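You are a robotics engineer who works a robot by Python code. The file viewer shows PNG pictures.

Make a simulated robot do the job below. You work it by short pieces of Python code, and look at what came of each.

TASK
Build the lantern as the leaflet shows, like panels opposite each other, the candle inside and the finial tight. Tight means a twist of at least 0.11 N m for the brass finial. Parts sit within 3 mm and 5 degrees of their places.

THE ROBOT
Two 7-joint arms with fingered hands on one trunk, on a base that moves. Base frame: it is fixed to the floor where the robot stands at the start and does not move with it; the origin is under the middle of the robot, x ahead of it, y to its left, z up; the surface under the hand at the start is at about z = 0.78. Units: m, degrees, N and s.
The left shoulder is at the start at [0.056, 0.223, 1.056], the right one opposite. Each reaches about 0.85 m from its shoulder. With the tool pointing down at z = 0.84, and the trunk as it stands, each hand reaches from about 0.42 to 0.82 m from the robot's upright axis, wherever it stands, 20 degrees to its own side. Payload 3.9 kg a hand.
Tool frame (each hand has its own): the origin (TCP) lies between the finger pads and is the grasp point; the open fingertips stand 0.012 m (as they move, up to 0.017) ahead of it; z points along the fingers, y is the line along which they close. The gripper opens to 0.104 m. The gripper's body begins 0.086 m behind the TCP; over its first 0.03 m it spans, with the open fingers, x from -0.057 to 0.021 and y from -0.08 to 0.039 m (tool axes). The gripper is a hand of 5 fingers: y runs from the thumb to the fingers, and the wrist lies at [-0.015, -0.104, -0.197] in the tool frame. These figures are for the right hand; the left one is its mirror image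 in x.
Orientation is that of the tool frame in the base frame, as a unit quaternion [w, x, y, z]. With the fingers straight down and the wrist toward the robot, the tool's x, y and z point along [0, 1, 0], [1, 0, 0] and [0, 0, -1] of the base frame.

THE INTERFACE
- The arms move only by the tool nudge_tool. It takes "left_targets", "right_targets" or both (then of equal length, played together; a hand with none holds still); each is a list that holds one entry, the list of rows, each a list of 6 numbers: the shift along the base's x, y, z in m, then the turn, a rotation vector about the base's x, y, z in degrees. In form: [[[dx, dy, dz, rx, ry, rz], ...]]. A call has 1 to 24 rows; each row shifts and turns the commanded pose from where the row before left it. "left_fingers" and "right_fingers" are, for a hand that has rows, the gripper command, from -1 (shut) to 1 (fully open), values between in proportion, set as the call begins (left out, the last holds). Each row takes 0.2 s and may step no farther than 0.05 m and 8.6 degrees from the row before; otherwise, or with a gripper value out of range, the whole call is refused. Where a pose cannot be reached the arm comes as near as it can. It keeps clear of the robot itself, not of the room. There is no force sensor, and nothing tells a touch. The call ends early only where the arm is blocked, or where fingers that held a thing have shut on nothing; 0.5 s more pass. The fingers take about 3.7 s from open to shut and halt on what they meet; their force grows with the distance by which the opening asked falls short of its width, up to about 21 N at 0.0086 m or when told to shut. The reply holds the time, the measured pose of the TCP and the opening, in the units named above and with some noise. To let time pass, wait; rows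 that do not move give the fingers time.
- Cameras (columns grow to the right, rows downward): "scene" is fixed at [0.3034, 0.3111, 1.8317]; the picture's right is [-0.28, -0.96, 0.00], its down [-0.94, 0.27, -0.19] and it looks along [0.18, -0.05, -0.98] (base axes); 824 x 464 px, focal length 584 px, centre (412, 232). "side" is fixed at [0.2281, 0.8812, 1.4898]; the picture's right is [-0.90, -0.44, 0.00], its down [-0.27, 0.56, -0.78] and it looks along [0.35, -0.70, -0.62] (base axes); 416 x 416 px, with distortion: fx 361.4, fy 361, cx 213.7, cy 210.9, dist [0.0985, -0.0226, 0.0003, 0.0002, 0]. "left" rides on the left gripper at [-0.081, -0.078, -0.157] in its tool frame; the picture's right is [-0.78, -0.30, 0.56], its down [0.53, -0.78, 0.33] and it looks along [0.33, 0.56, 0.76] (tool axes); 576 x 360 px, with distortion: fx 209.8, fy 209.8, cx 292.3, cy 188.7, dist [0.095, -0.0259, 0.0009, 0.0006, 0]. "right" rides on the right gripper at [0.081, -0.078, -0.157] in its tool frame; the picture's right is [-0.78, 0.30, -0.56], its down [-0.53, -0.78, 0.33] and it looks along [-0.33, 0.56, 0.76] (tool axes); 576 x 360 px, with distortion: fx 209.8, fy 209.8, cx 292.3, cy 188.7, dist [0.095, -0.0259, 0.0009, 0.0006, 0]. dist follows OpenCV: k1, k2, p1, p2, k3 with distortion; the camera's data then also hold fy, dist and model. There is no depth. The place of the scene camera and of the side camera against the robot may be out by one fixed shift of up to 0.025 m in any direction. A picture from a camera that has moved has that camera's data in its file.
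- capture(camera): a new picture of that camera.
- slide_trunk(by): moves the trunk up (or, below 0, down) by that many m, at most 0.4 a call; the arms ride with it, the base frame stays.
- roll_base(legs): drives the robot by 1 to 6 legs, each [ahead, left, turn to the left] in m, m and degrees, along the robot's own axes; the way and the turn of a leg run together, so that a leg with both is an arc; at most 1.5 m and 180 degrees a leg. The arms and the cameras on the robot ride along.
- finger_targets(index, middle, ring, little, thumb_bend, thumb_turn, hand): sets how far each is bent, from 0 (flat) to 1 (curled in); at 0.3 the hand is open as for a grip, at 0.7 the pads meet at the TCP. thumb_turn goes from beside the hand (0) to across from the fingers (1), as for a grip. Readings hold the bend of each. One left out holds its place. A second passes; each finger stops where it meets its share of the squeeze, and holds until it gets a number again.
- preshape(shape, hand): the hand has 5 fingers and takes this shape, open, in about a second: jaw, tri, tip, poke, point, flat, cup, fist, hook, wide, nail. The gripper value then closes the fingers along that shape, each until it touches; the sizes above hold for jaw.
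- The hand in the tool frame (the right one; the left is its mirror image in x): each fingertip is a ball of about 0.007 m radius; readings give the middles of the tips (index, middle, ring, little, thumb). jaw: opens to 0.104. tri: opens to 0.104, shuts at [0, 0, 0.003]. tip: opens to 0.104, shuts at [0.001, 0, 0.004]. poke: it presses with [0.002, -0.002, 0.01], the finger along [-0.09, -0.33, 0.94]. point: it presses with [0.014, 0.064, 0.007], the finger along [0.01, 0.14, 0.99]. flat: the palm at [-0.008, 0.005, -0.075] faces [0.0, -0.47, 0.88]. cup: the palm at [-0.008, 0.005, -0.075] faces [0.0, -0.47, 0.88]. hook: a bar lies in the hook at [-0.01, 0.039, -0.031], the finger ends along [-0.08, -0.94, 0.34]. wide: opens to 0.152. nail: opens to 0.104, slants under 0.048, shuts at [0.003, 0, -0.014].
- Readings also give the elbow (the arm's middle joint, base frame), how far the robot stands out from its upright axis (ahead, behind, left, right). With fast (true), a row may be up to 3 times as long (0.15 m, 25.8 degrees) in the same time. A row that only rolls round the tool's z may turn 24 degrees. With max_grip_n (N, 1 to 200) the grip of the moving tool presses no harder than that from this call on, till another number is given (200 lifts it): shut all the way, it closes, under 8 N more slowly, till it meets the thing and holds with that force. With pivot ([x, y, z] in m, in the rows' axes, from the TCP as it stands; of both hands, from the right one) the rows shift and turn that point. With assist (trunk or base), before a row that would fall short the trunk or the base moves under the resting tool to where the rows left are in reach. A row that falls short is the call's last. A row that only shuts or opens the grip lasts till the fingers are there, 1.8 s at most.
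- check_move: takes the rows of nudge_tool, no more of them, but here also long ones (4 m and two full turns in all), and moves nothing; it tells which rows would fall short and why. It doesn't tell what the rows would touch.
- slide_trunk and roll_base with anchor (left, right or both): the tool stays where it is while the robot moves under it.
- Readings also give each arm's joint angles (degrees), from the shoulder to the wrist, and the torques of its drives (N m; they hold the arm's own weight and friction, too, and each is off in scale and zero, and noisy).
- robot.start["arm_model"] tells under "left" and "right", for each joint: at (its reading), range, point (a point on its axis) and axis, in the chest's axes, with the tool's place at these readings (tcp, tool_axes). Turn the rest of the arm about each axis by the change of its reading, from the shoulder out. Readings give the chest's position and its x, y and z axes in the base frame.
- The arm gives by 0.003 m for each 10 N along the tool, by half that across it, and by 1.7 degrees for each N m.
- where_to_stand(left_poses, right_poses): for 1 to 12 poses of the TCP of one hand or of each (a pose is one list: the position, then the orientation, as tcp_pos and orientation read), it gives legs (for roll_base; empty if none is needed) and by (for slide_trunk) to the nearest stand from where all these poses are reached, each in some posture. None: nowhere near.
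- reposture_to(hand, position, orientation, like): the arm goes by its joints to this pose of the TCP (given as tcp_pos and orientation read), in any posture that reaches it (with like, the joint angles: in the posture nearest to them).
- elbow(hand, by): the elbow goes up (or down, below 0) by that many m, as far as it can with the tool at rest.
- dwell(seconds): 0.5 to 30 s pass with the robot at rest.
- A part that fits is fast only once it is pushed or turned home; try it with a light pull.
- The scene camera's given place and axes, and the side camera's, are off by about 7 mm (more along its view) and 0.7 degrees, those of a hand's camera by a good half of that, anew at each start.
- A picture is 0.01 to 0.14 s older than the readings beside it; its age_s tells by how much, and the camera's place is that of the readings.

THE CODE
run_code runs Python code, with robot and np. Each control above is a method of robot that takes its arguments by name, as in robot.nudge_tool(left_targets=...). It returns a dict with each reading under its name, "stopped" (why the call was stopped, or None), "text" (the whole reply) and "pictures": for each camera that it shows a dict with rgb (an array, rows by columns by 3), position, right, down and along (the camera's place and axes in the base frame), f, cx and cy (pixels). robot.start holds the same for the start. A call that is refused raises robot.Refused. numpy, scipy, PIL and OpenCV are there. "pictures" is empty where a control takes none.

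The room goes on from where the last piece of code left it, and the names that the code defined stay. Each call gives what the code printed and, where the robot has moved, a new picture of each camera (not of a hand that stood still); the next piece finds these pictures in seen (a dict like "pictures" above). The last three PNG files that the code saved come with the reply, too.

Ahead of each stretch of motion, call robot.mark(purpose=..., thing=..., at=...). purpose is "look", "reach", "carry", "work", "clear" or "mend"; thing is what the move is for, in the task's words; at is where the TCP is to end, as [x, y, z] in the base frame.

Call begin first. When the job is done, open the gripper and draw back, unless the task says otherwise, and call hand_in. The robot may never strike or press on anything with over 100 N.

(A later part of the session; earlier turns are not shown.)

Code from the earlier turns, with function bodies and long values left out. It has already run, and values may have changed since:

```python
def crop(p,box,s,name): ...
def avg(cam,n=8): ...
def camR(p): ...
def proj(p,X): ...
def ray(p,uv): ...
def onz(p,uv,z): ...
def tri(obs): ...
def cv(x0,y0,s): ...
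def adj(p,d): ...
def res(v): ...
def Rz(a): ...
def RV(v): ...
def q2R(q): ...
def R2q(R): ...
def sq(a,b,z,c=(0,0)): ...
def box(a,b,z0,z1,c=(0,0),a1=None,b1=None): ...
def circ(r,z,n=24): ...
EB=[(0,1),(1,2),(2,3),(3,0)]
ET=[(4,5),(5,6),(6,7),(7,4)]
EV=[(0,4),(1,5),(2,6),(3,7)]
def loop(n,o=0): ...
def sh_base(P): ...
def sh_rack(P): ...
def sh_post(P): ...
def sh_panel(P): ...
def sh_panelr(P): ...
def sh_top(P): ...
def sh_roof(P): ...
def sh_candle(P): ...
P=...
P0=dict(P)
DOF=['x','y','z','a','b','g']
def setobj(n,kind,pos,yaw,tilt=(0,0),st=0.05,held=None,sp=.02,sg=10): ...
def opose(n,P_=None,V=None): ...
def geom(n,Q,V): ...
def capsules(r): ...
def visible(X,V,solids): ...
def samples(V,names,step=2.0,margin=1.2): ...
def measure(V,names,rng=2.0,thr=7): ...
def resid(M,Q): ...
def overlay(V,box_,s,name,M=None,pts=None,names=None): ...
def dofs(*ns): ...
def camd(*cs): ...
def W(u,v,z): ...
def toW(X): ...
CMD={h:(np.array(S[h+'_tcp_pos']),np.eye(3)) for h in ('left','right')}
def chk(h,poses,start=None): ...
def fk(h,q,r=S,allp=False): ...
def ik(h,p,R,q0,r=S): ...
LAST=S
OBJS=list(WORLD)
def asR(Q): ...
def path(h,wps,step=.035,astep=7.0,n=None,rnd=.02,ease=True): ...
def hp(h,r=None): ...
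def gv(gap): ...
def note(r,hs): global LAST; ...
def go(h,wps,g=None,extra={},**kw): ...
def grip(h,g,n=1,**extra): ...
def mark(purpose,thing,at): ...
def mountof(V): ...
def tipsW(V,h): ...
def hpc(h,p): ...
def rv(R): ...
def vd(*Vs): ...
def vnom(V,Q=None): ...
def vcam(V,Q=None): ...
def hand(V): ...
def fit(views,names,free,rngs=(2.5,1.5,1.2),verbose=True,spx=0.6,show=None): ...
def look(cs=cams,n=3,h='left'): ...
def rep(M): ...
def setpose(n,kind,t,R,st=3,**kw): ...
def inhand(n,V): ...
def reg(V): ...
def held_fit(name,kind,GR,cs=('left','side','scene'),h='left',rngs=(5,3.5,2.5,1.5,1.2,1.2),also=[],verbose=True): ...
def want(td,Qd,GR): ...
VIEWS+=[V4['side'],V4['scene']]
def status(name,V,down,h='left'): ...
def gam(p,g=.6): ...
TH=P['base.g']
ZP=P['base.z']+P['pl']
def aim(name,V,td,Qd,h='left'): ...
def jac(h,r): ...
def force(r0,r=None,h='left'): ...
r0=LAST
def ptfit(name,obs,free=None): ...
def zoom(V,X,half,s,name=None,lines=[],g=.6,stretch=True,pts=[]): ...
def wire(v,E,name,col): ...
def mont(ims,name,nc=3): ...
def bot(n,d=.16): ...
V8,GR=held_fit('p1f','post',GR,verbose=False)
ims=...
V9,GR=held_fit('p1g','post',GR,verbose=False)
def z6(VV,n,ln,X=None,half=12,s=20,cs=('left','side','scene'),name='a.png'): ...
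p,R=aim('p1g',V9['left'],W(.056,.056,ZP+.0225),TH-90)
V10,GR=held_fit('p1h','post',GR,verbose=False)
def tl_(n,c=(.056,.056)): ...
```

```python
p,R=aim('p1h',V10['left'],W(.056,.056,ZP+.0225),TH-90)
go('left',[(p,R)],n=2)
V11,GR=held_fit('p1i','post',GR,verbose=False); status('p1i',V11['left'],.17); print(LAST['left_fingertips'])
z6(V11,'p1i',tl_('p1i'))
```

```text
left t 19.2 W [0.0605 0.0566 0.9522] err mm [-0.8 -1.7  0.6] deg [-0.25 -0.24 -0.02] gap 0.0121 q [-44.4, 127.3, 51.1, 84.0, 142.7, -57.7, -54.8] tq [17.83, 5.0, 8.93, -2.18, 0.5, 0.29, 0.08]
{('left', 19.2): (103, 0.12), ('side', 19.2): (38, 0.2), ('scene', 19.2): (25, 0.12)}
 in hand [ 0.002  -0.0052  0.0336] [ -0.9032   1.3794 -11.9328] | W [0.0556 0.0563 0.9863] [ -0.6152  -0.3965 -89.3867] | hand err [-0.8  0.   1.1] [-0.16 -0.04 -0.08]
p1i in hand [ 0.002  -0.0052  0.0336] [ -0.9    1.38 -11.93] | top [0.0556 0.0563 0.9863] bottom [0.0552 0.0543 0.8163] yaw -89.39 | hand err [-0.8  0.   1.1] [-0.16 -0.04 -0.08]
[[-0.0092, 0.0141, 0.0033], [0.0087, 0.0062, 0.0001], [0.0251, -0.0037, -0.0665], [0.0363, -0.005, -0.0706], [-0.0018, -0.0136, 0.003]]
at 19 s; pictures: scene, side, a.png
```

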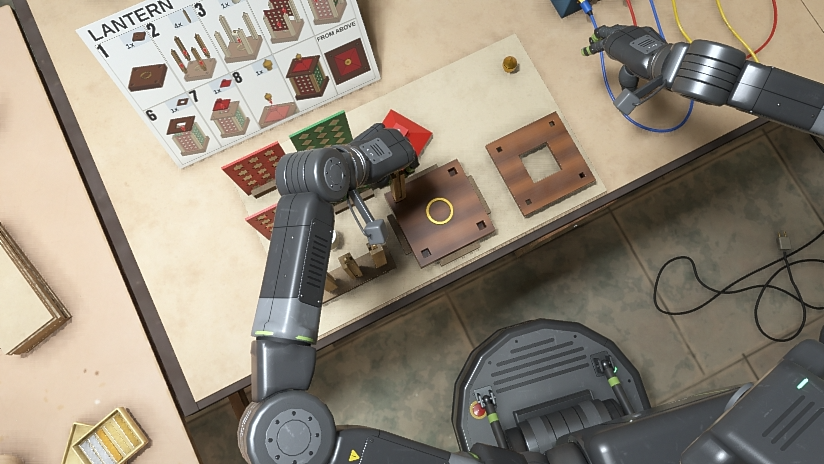

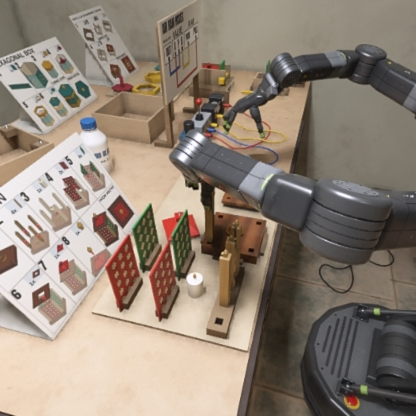

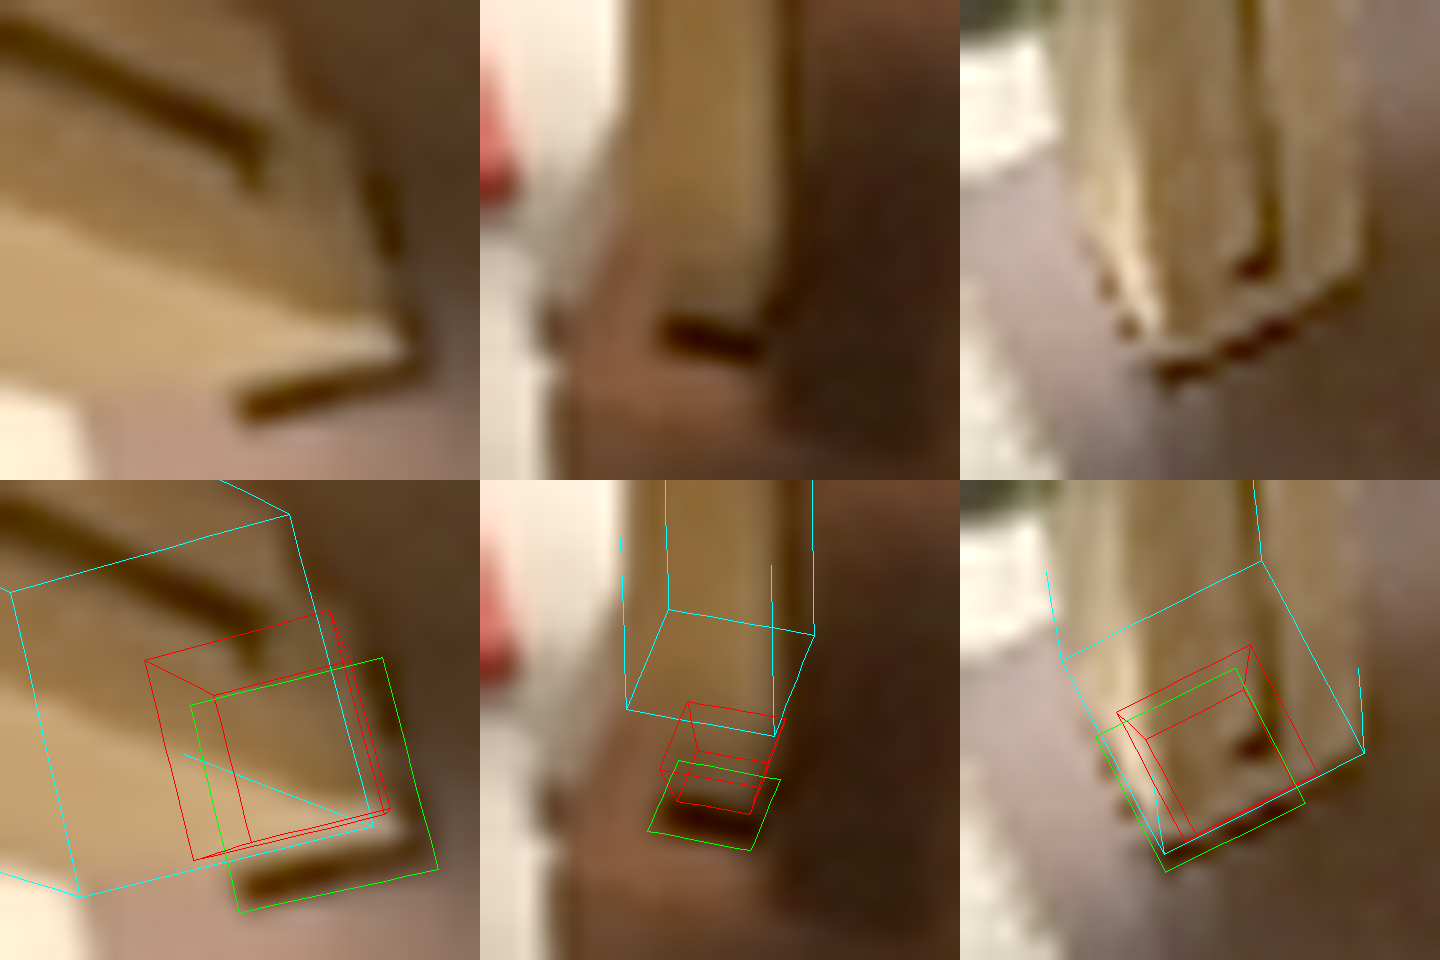

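```python
r0=LAST
p,R=aim('p1i',V11['left'],W(.056,.0565,ZP+.0215),TH-90.3)
go('left',[(p,R),(p-[0,0,.004],R)],n=3,rnd=0,ease=False); force(r0)
V12,GR=held_fit('p1j','post',GR,verbose=False); status('p1j',V12['left'],.17); print(LAST['left_fingertips'])
def tl_(n,c=(.056,.056)): return wire(box(.02,.02,-.15,-.12),EB+EV,n,'cyan')+wire(box(.013,.013,-.169,-.15),EB+EV,n,'red')+wire(sq(.0142,.0142,0,c),EB,'base','lime')
z6(V12,'p1j',tl_('p1j'))
```

```text
left t 20.1 W [0.062  0.0574 0.9501] err mm [ 0.2 -1.4  3.9] deg [-0.21 -0.21  0.07] gap 0.0122 q [-44.9, 127.5, 51.1, 83.6, 142.5, -57.8, -55.6] tq [14.81, 5.33, 7.51, -2.21, 0.32, 0.2, -0.11]
 force [ 2.3 -0.6 -5.1] torque [-0.28  0.31 -0.38]
{('left', 20.1): (103, 0.12), ('side', 20.1): (43, 0.15), ('scene', 20.1): (30, 0.17)}
 in hand [ 0.0018 -0.0052  0.0343] [ -0.7339   1.2494 -12.1479] | W [0.056  0.0564 0.9842] [  0.1366  -0.5002 -90.3084] | hand err [-0.7 -0.3  3.7] [-0.28 -0.26  0.12]
p1j in hand [ 0.0018 -0.0052  0.0343] [ -0.73   1.25 -12.15] | top [0.056  0.0564 0.9842] bottom [0.0572 0.0557 0.8142] yaw -90.31 | hand err [-0.7 -0.3  3.7] [-0.28 -0.26  0.12]
[[-0.0092, 0.0141, 0.0033], [0.0087, 0.0062, 0.0001], [0.0251, -0.0037, -0.0665], [0.0363, -0.005, -0.0706], [-0.0018, -0.0136, 0.003]]
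at 20 s; pictures: scene, side, a.png
```

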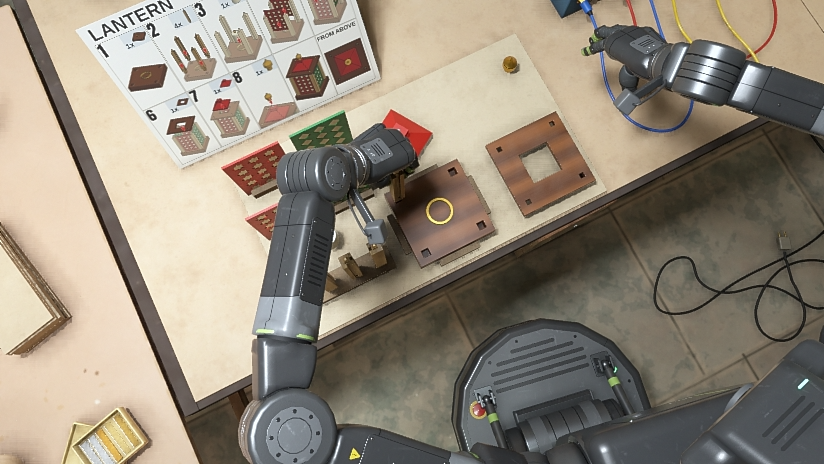

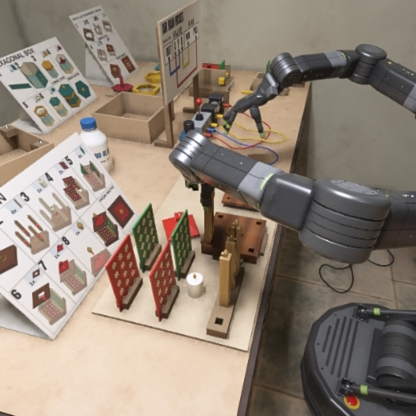

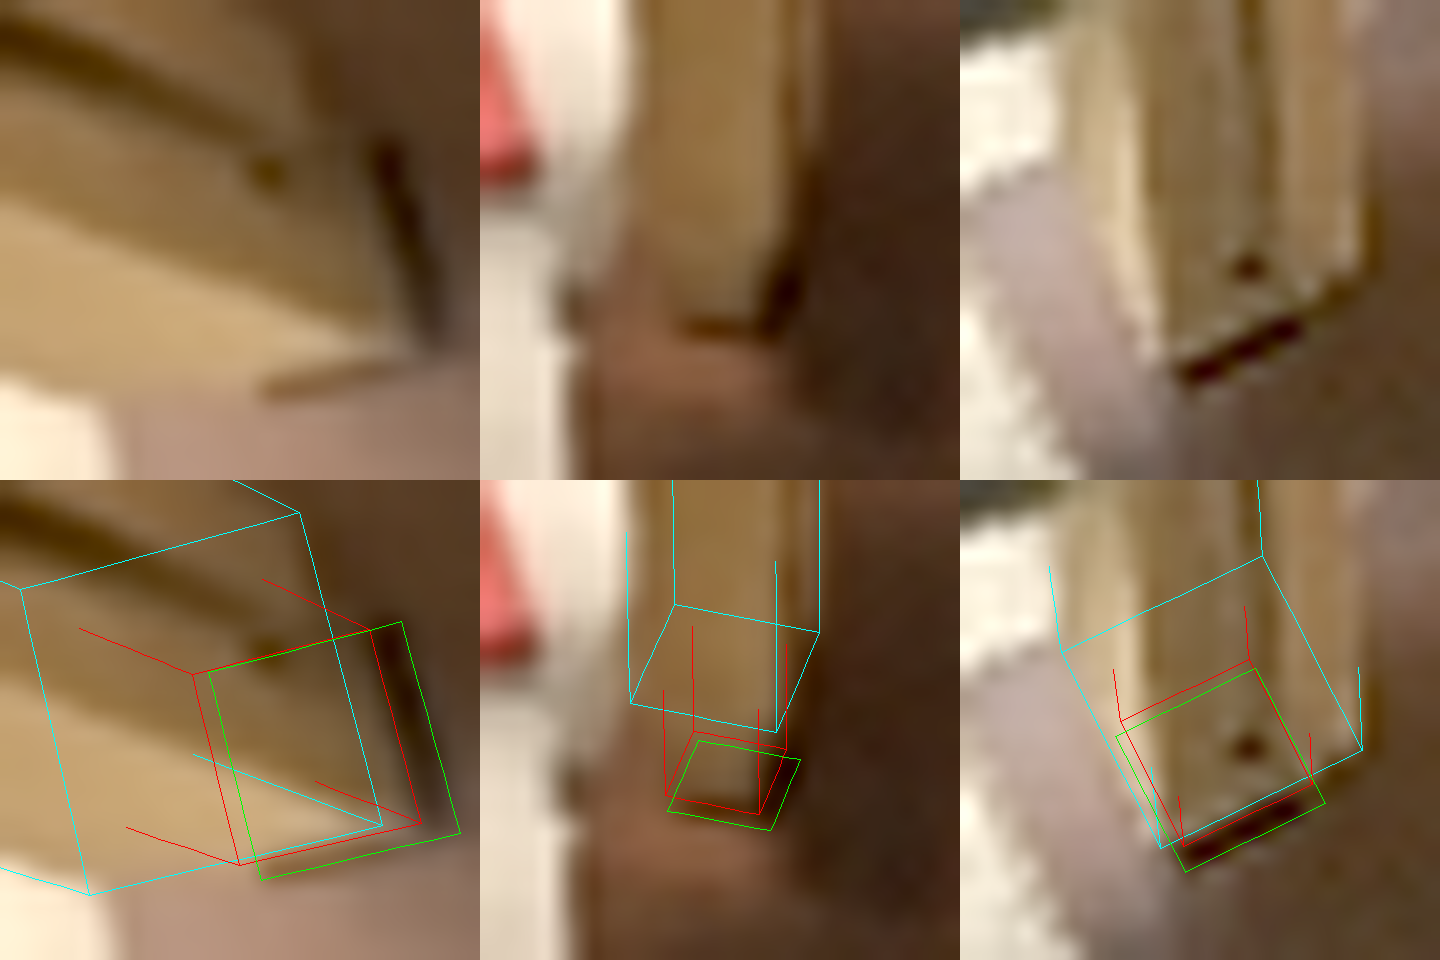

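```python
def dW(u,v,z): return Rz(P['base.g'])@np.array([u,v,z])
p=CMD['left'][0]
go('left',[(p+dW(-.0007,.0001,.0035),None),(p+dW(-.0014,.0002,.0035),None),(p+dW(-.0014,.0002,0),None)],n=5,rnd=0,ease=False); force(r0)
V13,GR=held_fit('p1k','post',GR,verbose=False); status('p1k',V13['left'],.17); print(LAST['left_fingertips'])
z6(V13,'p1k',tl_('p1k'))
```

```text
left t 21.4 W [0.0595 0.0575 0.9503] err mm [-0.9 -1.6  4.1] deg [-0.32 -0.23  0.07] gap 0.0122 q [-44.6, 127.2, 51.0, 84.2, 142.3, -57.6, -55.4] tq [14.34, 5.23, 7.02, -1.67, 0.2, 0.27, -0.02]
 force [ 1.9 -1.3 -6.7] torque [-0.19  0.16 -0.16]
{('left', 21.4): (97, 0.11), ('side', 21.4): (41, 0.25), ('scene', 21.4): (23, 0.19)}
 in hand [ 0.0014 -0.006   0.0346] [  0.2848   0.832  -12.43  ] | W [0.0529 0.0574 0.9844] [  0.729   -1.5961 -90.5504] | hand err [-1.5  0.2  3.7] [-0.29 -0.28  0.15]
p1k in hand [ 0.0014 -0.006   0.0346] [  0.28   0.83 -12.43] | top [0.0529 0.0574 0.9844] bottom [0.0572 0.0558 0.8144] yaw -90.56 | hand err [-1.5  0.2  3.7] [-0.29 -0.28  0.15]
[[-0.0092, 0.0141, 0.0033], [0.0087, 0.0062, 0.0001], [0.0251, -0.0037, -0.0665], [0.0363, -0.005, -0.0706], [-0.0018, -0.0136, 0.003]]
at 21 s; pictures: scene, side, a.png
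```

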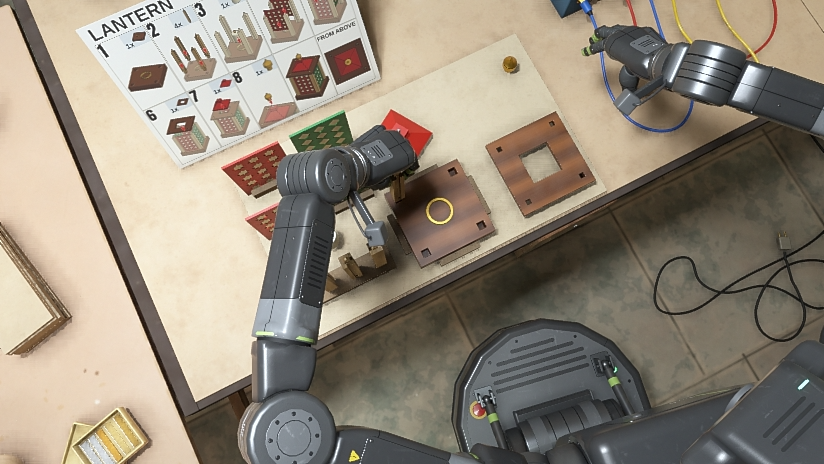

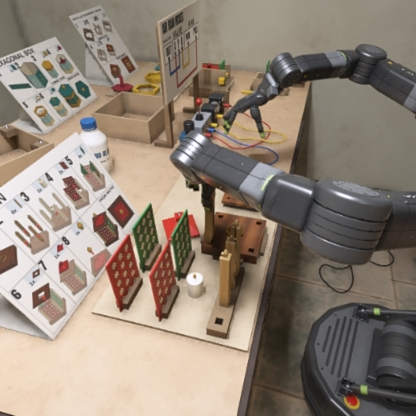

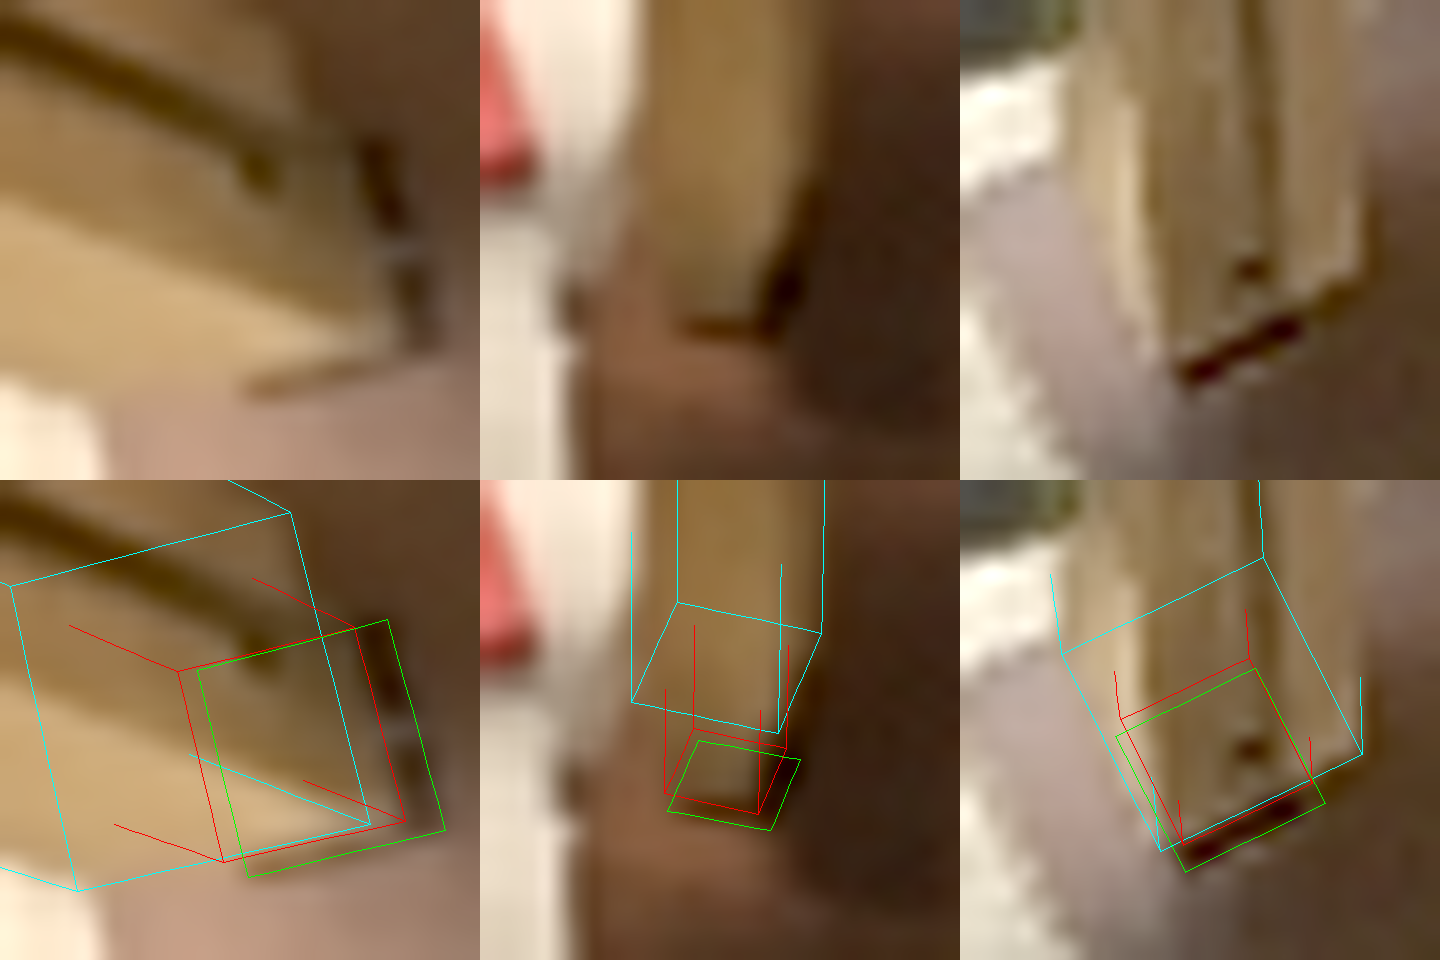

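```python
p,R=aim('p1k',V13['left'],W(.0562,.056,P['p1k.z']),TH-90)
go('left',[(CMD['left'][0]+[0,0,.0055],None),(p+[0,0,.005],R)],n=3,rnd=0,ease=False); force(r0)
V14,GR=held_fit('p1l','post',GR,verbose=False); status('p1l',V14['left'],.17)
z6(V14,'p1l',tl_('p1l'))
```

```text
left t 22.4 W [0.0633 0.0555 0.9527] err mm [ 0.6 -2.3  1.6] deg [-0.12 -0.05  0.09] gap 0.0122 q [-45.1, 128.9, 51.1, 81.9, 143.1, -59.6, -54.6] tq [17.45, 5.68, 8.53, -2.61, 0.54, 0.32, 0.09]
 force [ 1.6 -0.5 -0.6] torque [ 0.01  0.29 -0.14]
{('left', 22.4): (108, 0.1), ('side', 22.4): (41, 0.13), ('scene', 22.4): (30, 0.15)}
 in hand [ 0.001  -0.0057  0.0344] [ -0.4441   0.7533 -12.1441] | W [0.0579 0.0558 0.9865] [ -0.7943   0.7897 -89.7845] | hand err [-0.2 -0.3  1. ] [-0.13  0.01  0.08]
p1l in hand [ 0.001  -0.0057  0.0344] [ -0.44   0.75 -12.14] | top [0.0579 0.0558 0.9865] bottom [0.055  0.0558 0.8166] yaw -89.79 | hand err [-0.2 -0.3  1. ] [-0.13  0.01  0.08]
at 22 s; pictures: scene, left, side, a.png
```

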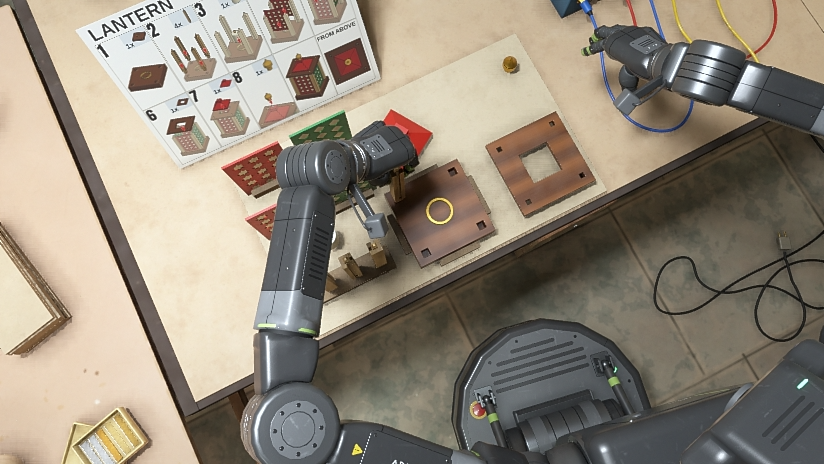

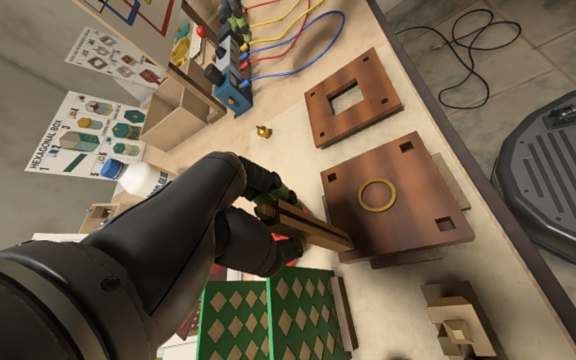

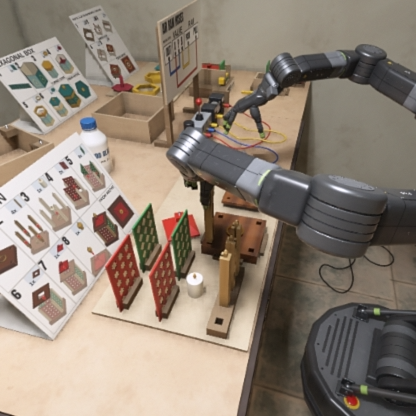

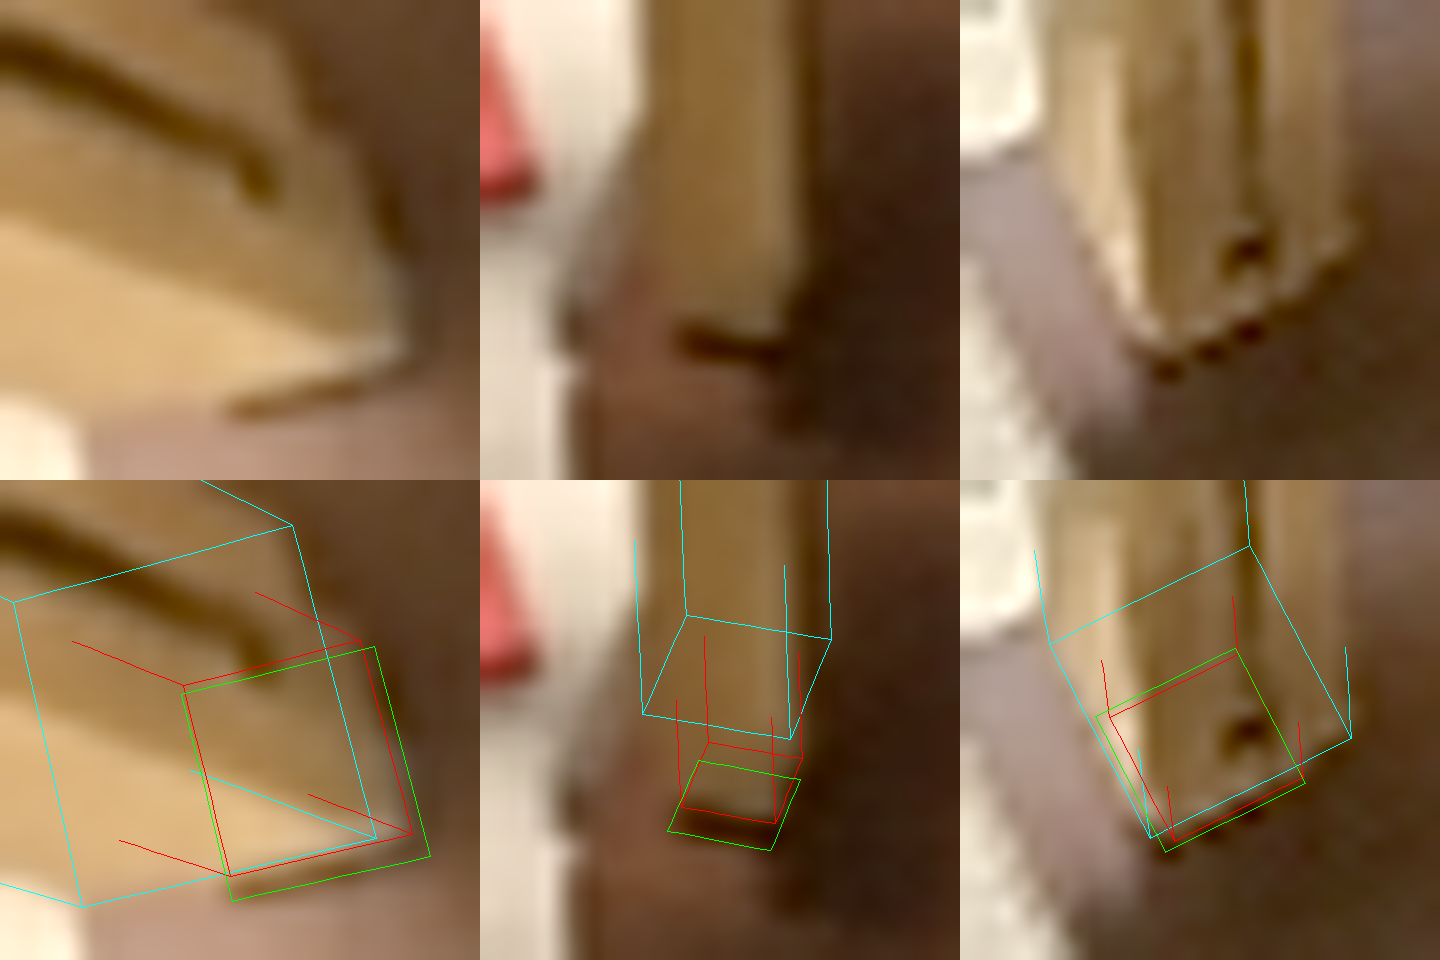

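```python
r0=LAST
go('left',[(CMD['left'][0]+dW(.0003,0,-.0048),None)],n=3,ease=False); force(r0)
V15,GR=held_fit('p1m','post',GR,verbose=False); status('p1m',V15['left'],.17)
z6(V15,'p1m',tl_('p1m'))
```

```text
left t 23.3 W [0.0636 0.0554 0.9475] err mm [ 0.6 -2.4  1.2] deg [-0.   -0.03  0.09] gap 0.0122 q [-45.4, 128.8, 50.9, 82.4, 142.9, -58.9, -54.6] tq [17.32, 4.73, 8.88, -2.27, 0.54, 0.38, -0.05]
 force [-1.   0.7 -0.3] torque [-0.26 -0.29 -0.02]
{('left', 23.3): (105, 0.12), ('side', 23.3): (41, 0.27), ('scene', 23.3): (31, 0.19)}
 in hand [ 0.0015 -0.0057  0.0341] [ -0.2026   1.12   -12.2414] | W [0.0573 0.0548 0.9818] [ -0.2874   0.9443 -89.8465] | hand err [-1.1 -0.9  1.3] [-0.1  -0.01  0.12]
p1m in hand [ 0.0015 -0.0057  0.0341] [ -0.2    1.12 -12.24] | top [0.0573 0.0548 0.9818] bottom [0.055  0.056  0.8118] yaw -89.85 | hand err [-1.1 -0.9  1.3] [-0.1  -0.01  0.12]
at 23 s; pictures: scene, left, side, a.png
```

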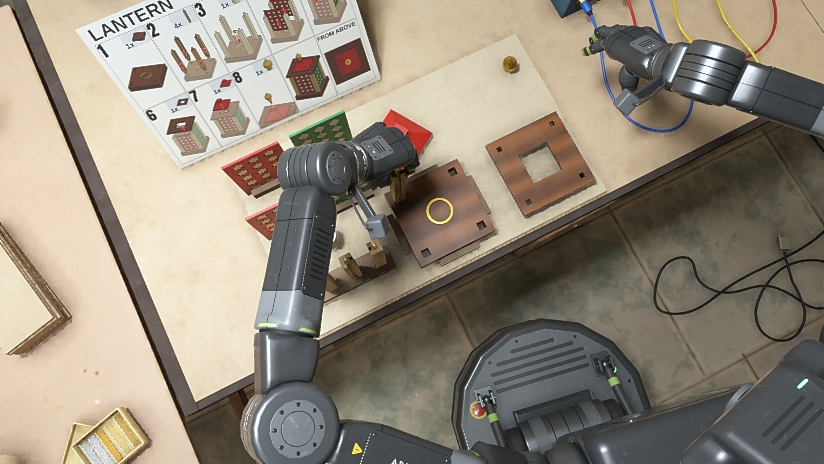

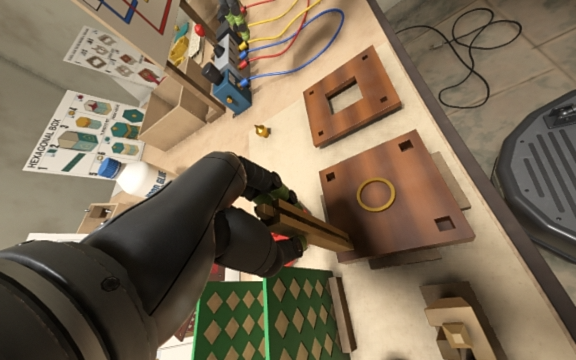

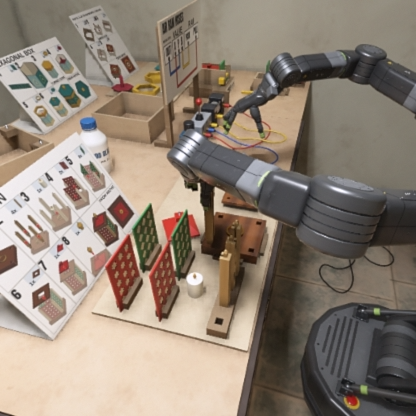

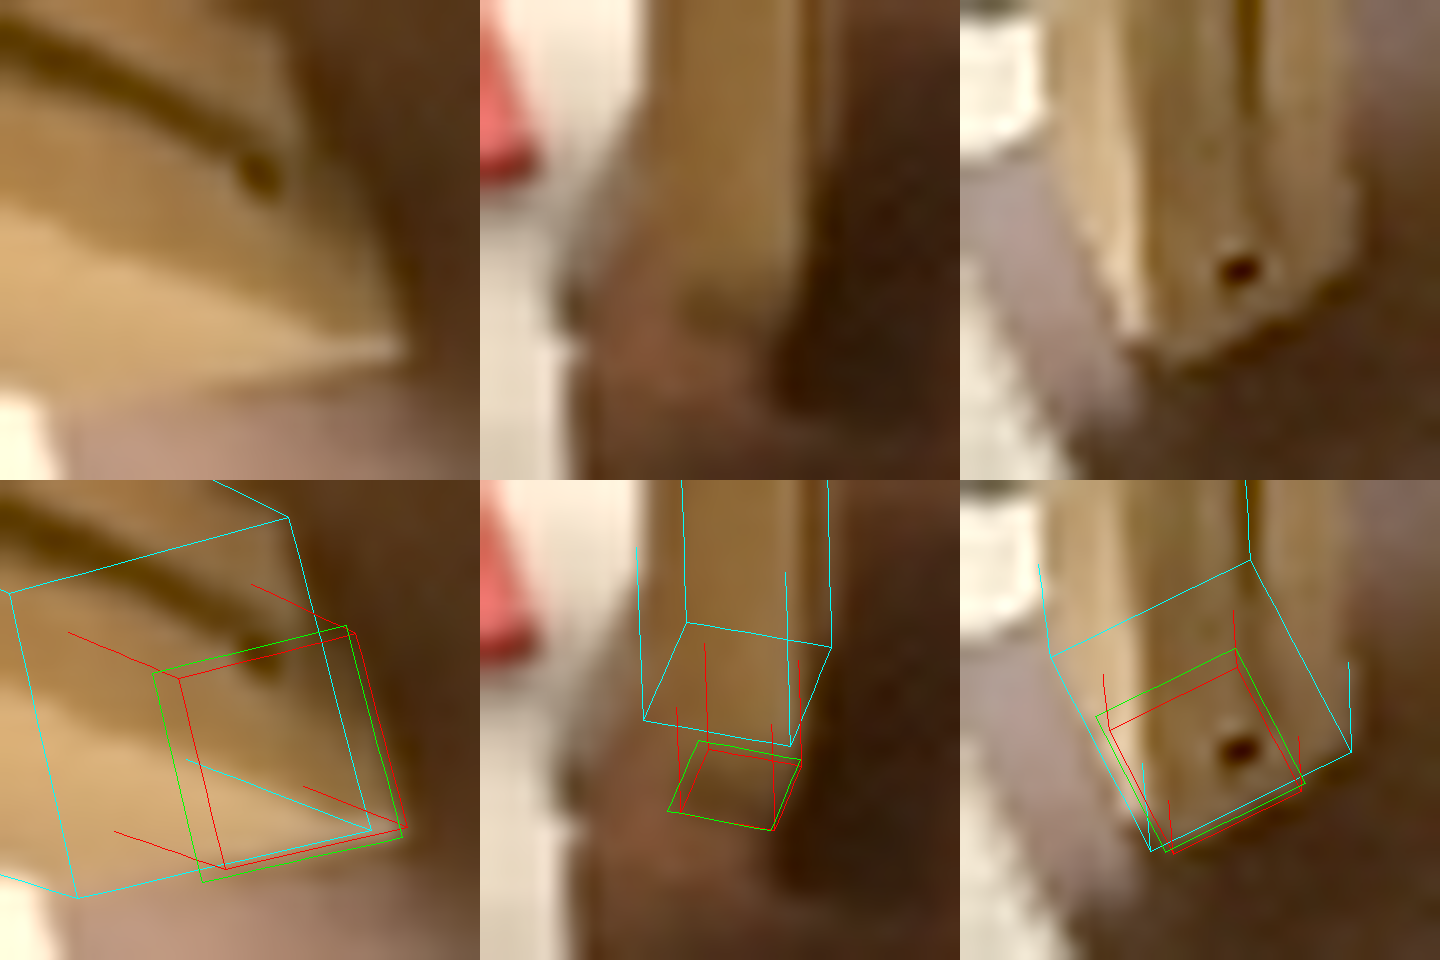

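```python
p=CMD['left'][0]+dW(-.0012,.0008,-.011)
mark('work','post',p-[0,0,.008])
go('left',[(p,None)],n=3,ease=False); F=force(r0)
if F[2]>-3:
    go('left',[(CMD['left'][0]+dW(0,0,-.008),None)],n=3,ease=False); F=force(r0)
V16,GR=held_fit('p1n','post',GR,verbose=False); status('p1n',V16['left'],.15); print(ZP)
z6(V16,'p1n',tl_('p1n'))
```

```text
left t 24.2 W [0.0602 0.0562 0.9362] err mm [-1.5 -2.9  0.9] deg [-0.   -0.03  0.09] gap 0.0122 q [-46.3, 128.3, 50.7, 83.2, 142.5, -57.6, -55.0] tq [17.61, 4.75, 8.85, -1.97, 0.5, 0.41, 0.0]
 force [-1.6  0.4 -0.2] torque [-0.15 -0.42  0.12]
left t 25.1 W [0.0608 0.0564 0.9287] err mm [-0.9 -2.6  1.4] deg [-0.   -0.03  0.09] gap 0.0122 q [-47.1, 128.1, 50.6, 83.5, 142.3, -56.8, -55.4] tq [16.52, 4.53, 7.76, -1.83, 0.36, 0.28, 0.02]
 force [-1.6  0.8 -2.5] torque [-0.25 -0.37  0.14]
{('left', 25.1): (103, 0.1), ('side', 25.1): (37, 0.27), ('scene', 25.1): (29, 0.16)}
 in hand [ 0.0014 -0.006   0.0344] [  0.4254   0.9663 -12.1791] | W [0.0559 0.0554 0.9635] [  0.1313   0.2714 -89.7836] | hand err [-1.  -1.1  1.7] [-0.18 -0.07  0.12]
p1n in hand [ 0.0014 -0.006   0.0344] [  0.43   0.97 -12.18] | top [0.0559 0.0554 0.9635] bottom [0.0557 0.0561 0.8135] yaw -89.78 | hand err [-1.  -1.1  1.7] [-0.18 -0.07  0.12]
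0.9633651180413535
at 25 s; pictures: scene, left, side, a.png
```

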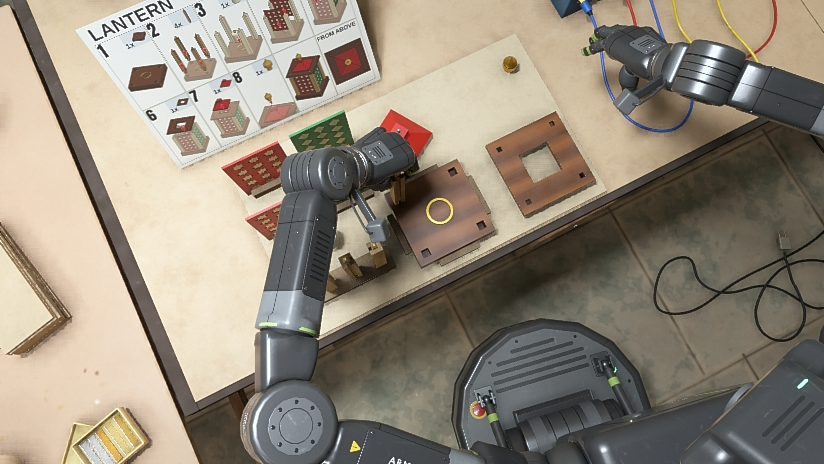

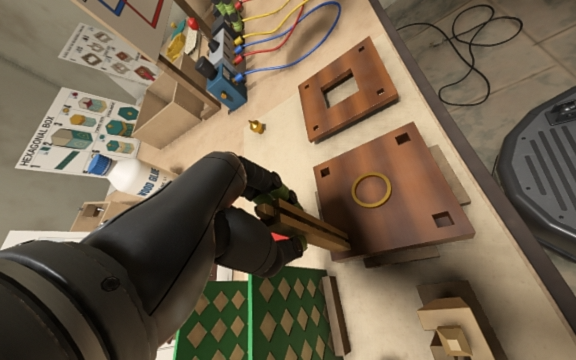

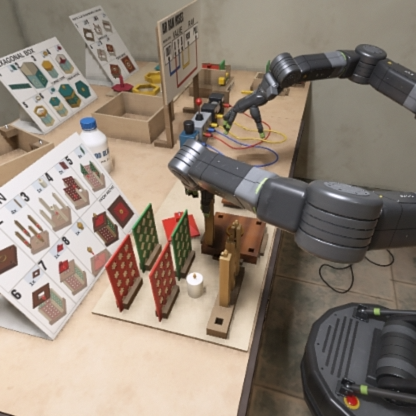

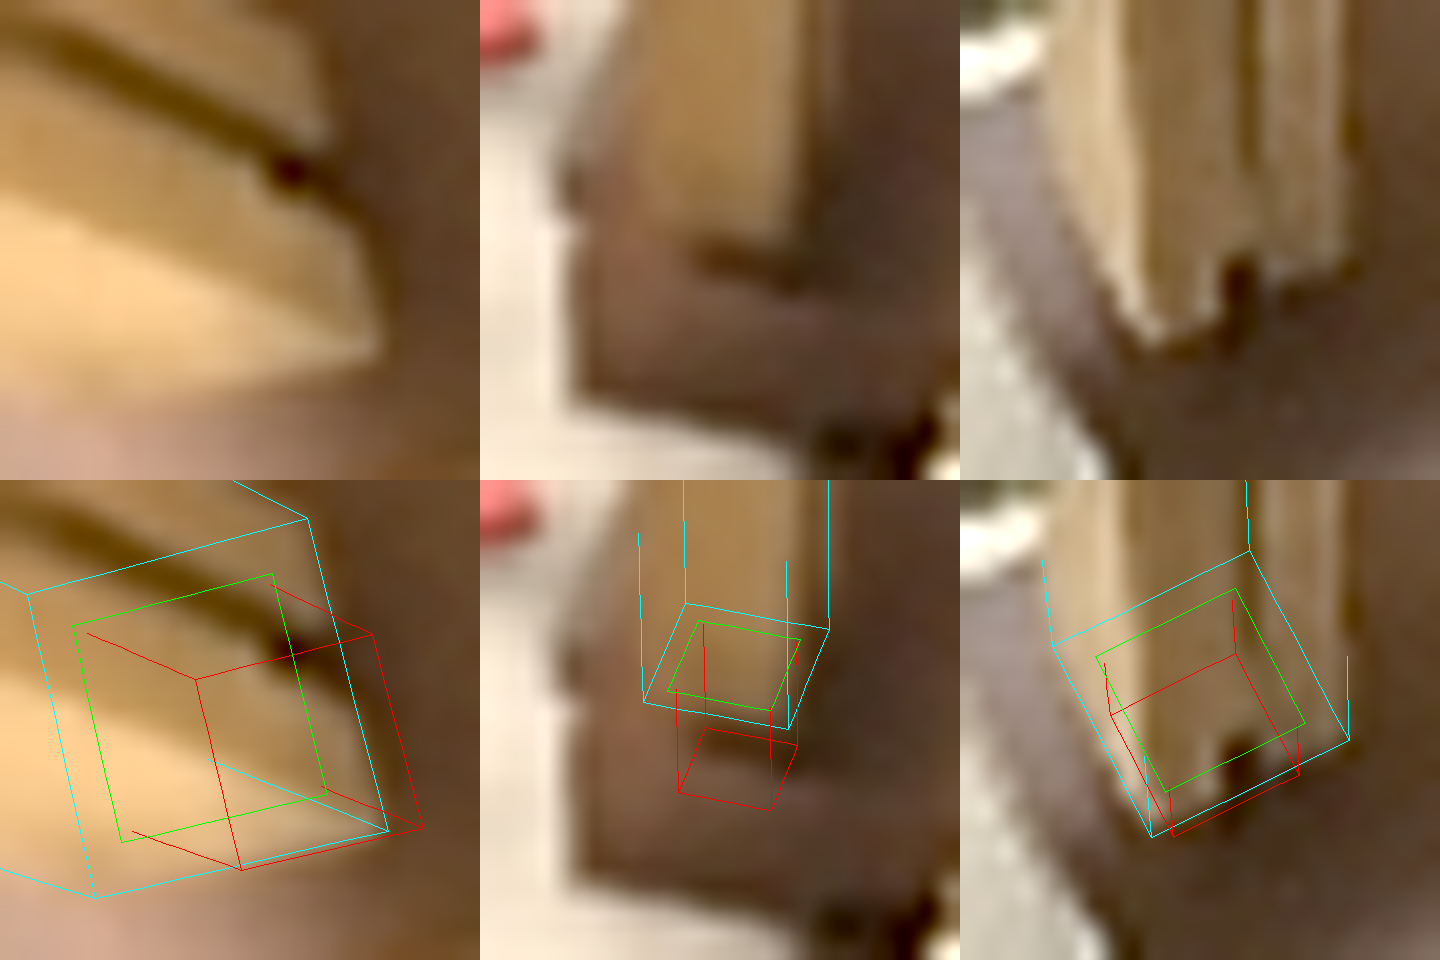

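```python
go('left',[(CMD['left'][0]+dW(0,0,-.002),None)],n=1); F=force(r0)
mark('clear','post',CMD['left'][0]+[0,0,.075])
go('left',[(CMD['left'][0]+dW(0,0,.002),None)],g=gv(.046),n=4)
OFF=dW(-.0006,-.0009,.0018)   # true minus commanded, seen at the rack
t2=opose('p2')[0]+dW(0,-.0003,-.028)-OFF
mark('reach','post',t2)
p=CMD['left'][0].copy(); p[2]=1.0
go('left',[(p,None),(np.r_[t2[:2],1.003],TH),(t2+[0,0,.004],TH)],step=.035,astep=8,rnd=.012)
setobj('FL','post',W(.056,.056,ZP),TH-90,st=2,sg=4,sp=.003); OBJS.append('FL')
def survey(names,cs=('left','side','scene'),rngs=(3,2,1.5,1.2),h='left',verbose=False):
    VV=look(cs); Vs=list(VV.values())
    fit([V for V in Vs if 'id' in V],[n for n in OBJS if n not in names],vd(*Vs),rngs=(2.5,1.5),verbose=False)
    for n in names:
        for d in DOF: P0[n+'.'+d]=P[n+'.'+d]
    M=fit(Vs,OBJS,dofs(*names)+vd(*Vs),rngs=rngs,show=names,verbose=verbose)
    for n in names:
        t,Q=opose(n); print(n,'top',toW(t),'bot',toW(t+Q@[0,0,-.15]),'yaw',round(P[n+'.g']-P['base.g'],2),end=' '); rep([m for m in M if m['n']==n])
    p,R=hand(VV[h]); Z=Rz(P['base.g']).T; print('hand',toW(p),'err',np.round(Z@(p-CMD[h][0])*1000,1),np.round(Z@rv(R@CMD[h][1].T),2))
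    return VV
V17=survey(['FL']); print(inhand('p2',V17['left'])[0],rv(inhand('p2',V17['left'])[1]),LAST['left_fingertips'])
```

```text
left t 25.7 W [0.0621 0.0564 0.9291] err mm [ 0.3 -2.3  3.8] deg [-0.09 -0.16  0.09] gap 0.0122 q [-47.3, 128.2, 50.7, 83.2, 142.5, -56.8, -55.6] tq [14.33, 5.41, 7.09, -2.04, 0.2, 0.12, -0.15]
 force [ 0.5 -0.  -5.5] torque [-0.25  0.01 -0.25]
left t 27.7 W [0.0611 0.0572 0.9288] err mm [-0.8 -1.7  1.5] deg [-0.   -0.03  0.09] gap 0.0468 q [-47.1, 128.0, 50.6, 83.3, 142.4, -57.0, -55.6] tq [17.63, 4.89, 8.88, -2.36, 0.51, 0.29, -0.02]
left t 31.2 W [-0.0312  0.2309  0.9344] err mm [-1.  -1.4  2.7] deg [-0.1   0.23  0.17] gap 0.0468 q [31.5, 102.2, -14.4, 122.4, 78.6, -63.1, 45.4] tq [6.78, 11.38, 9.08, -1.62, -0.36, 0.33, -0.01]
FL top [0.0558 0.056  0.9633] bot [0.0564 0.0559 0.8133] yaw -89.42 {('left', 31.2): (189, 0.09), ('side', 31.2): (35, 0.09), ('scene', 31.2): (43, 0.15)}
hand [-0.0301  0.2309  0.9323] err [-0.1 -1.2  0.6] [-0.11  0.11  0.06]
[-0.0005  0.0006  0.0252] [ 0.2844 -0.2055  1.0545] [[-0.0093, 0.0301, 0.0042], [0.0096, 0.0289, 0.0037], [0.0249, -0.0075, -0.0554], [0.0363, -0.0078, -0.0606], [0.0, -0.0308, 0.0031]]
at 31 s; pictures: scene, left, side
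```

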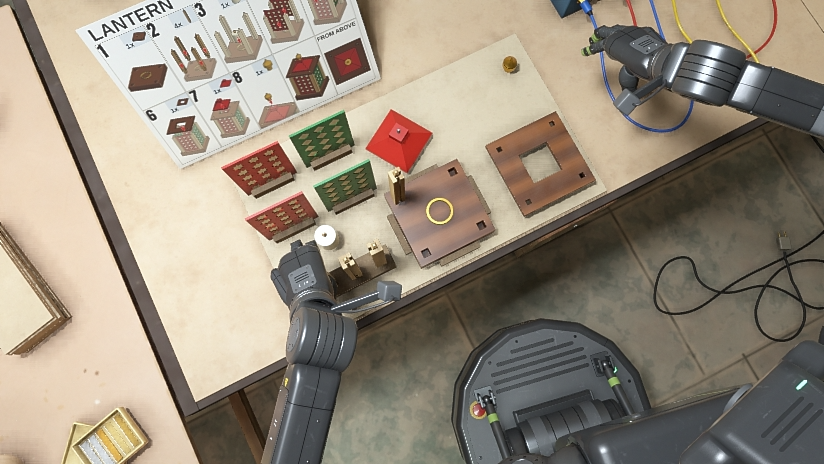

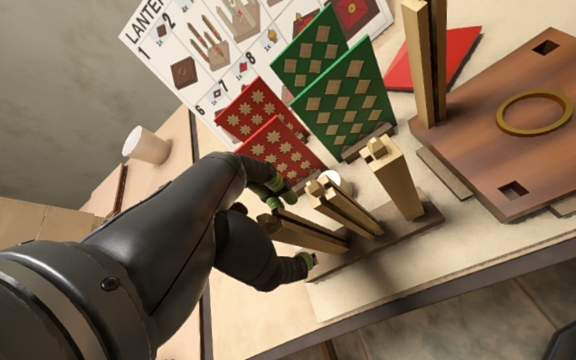

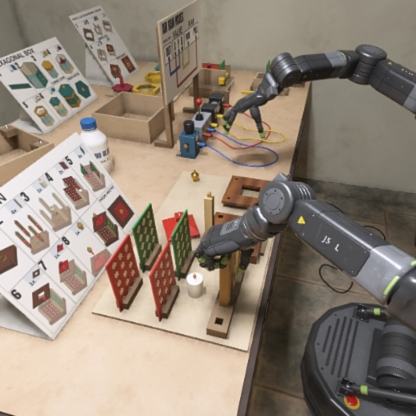

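```python
VIEWS+=list(V17.values())
GR=inhand('p2',V17['left'])
grip('left',-1,n=1,max_grip_n=10)
if LAST['left_finger_gap']>.019: grip('left',-1,n=1)
mark('carry','post',W(-.056,.056,.938))
go('left',[(CMD['left'][0]+[0,0,.085],None)],step=.02)
OBJS.remove('p2')
V18,GR=held_fit('p2a','post',GR,verbose=False); print(LAST['left_fingertips'])
overlay(V18['left'],(240,160,400,290),7,'b.png')
```

```text
left t 33.5 W [-0.0312  0.2313  0.9346] err mm [-1.1 -1.   2.9] deg [-0.02  0.16  0.01] gap 0.0159 q [31.6, 102.4, -14.6, 122.4, 78.7, -62.9, 45.4] tq [7.7, 12.27, 8.75, -1.43, -0.35, 0.42, 0.04]
[0.65, 0.65, 0.99, 1.0, 0.62, 1.0] [[-0.0084, 0.0133, 0.0045], [0.0092, 0.0127, 0.0041], [0.0253, -0.0073, -0.0608], [0.0354, -0.0087, -0.0664], [0.0002, -0.0174, 0.0029]]
left t 35.2 W [-0.0304  0.2325  1.0179] err mm [-0.6  0.3  1.2] deg [-0.02  0.16  0.01] gap 0.0159 q [23.2, 107.0, 6.0, 116.0, 91.3, -71.0, 39.6] tq [8.04, 11.83, 8.19, -2.66, -0.36, 0.43, 0.0]
{('left', 35.2): (94, 0.14), ('side', 35.2): (57, 0.1), ('scene', 35.2): (5, 0.1)}
 in hand [-0.0007  0.0009  0.0253] [-0.127   0.6903  0.6502] | W [-0.0308  0.2329  1.0432] [-0.194   0.7534  0.6598] | hand err [-0.2 -0.1  1.1] [-0.07  0.06  0.01]
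[[-0.0087, 0.0142, 0.0043], [0.0092, 0.0127, 0.0041], [0.0254, -0.0039, -0.0662], [0.0367, -0.005, -0.0708], [0.0002, -0.0174, 0.0029]]
at 35 s; pictures: scene, left, side, b.png
```

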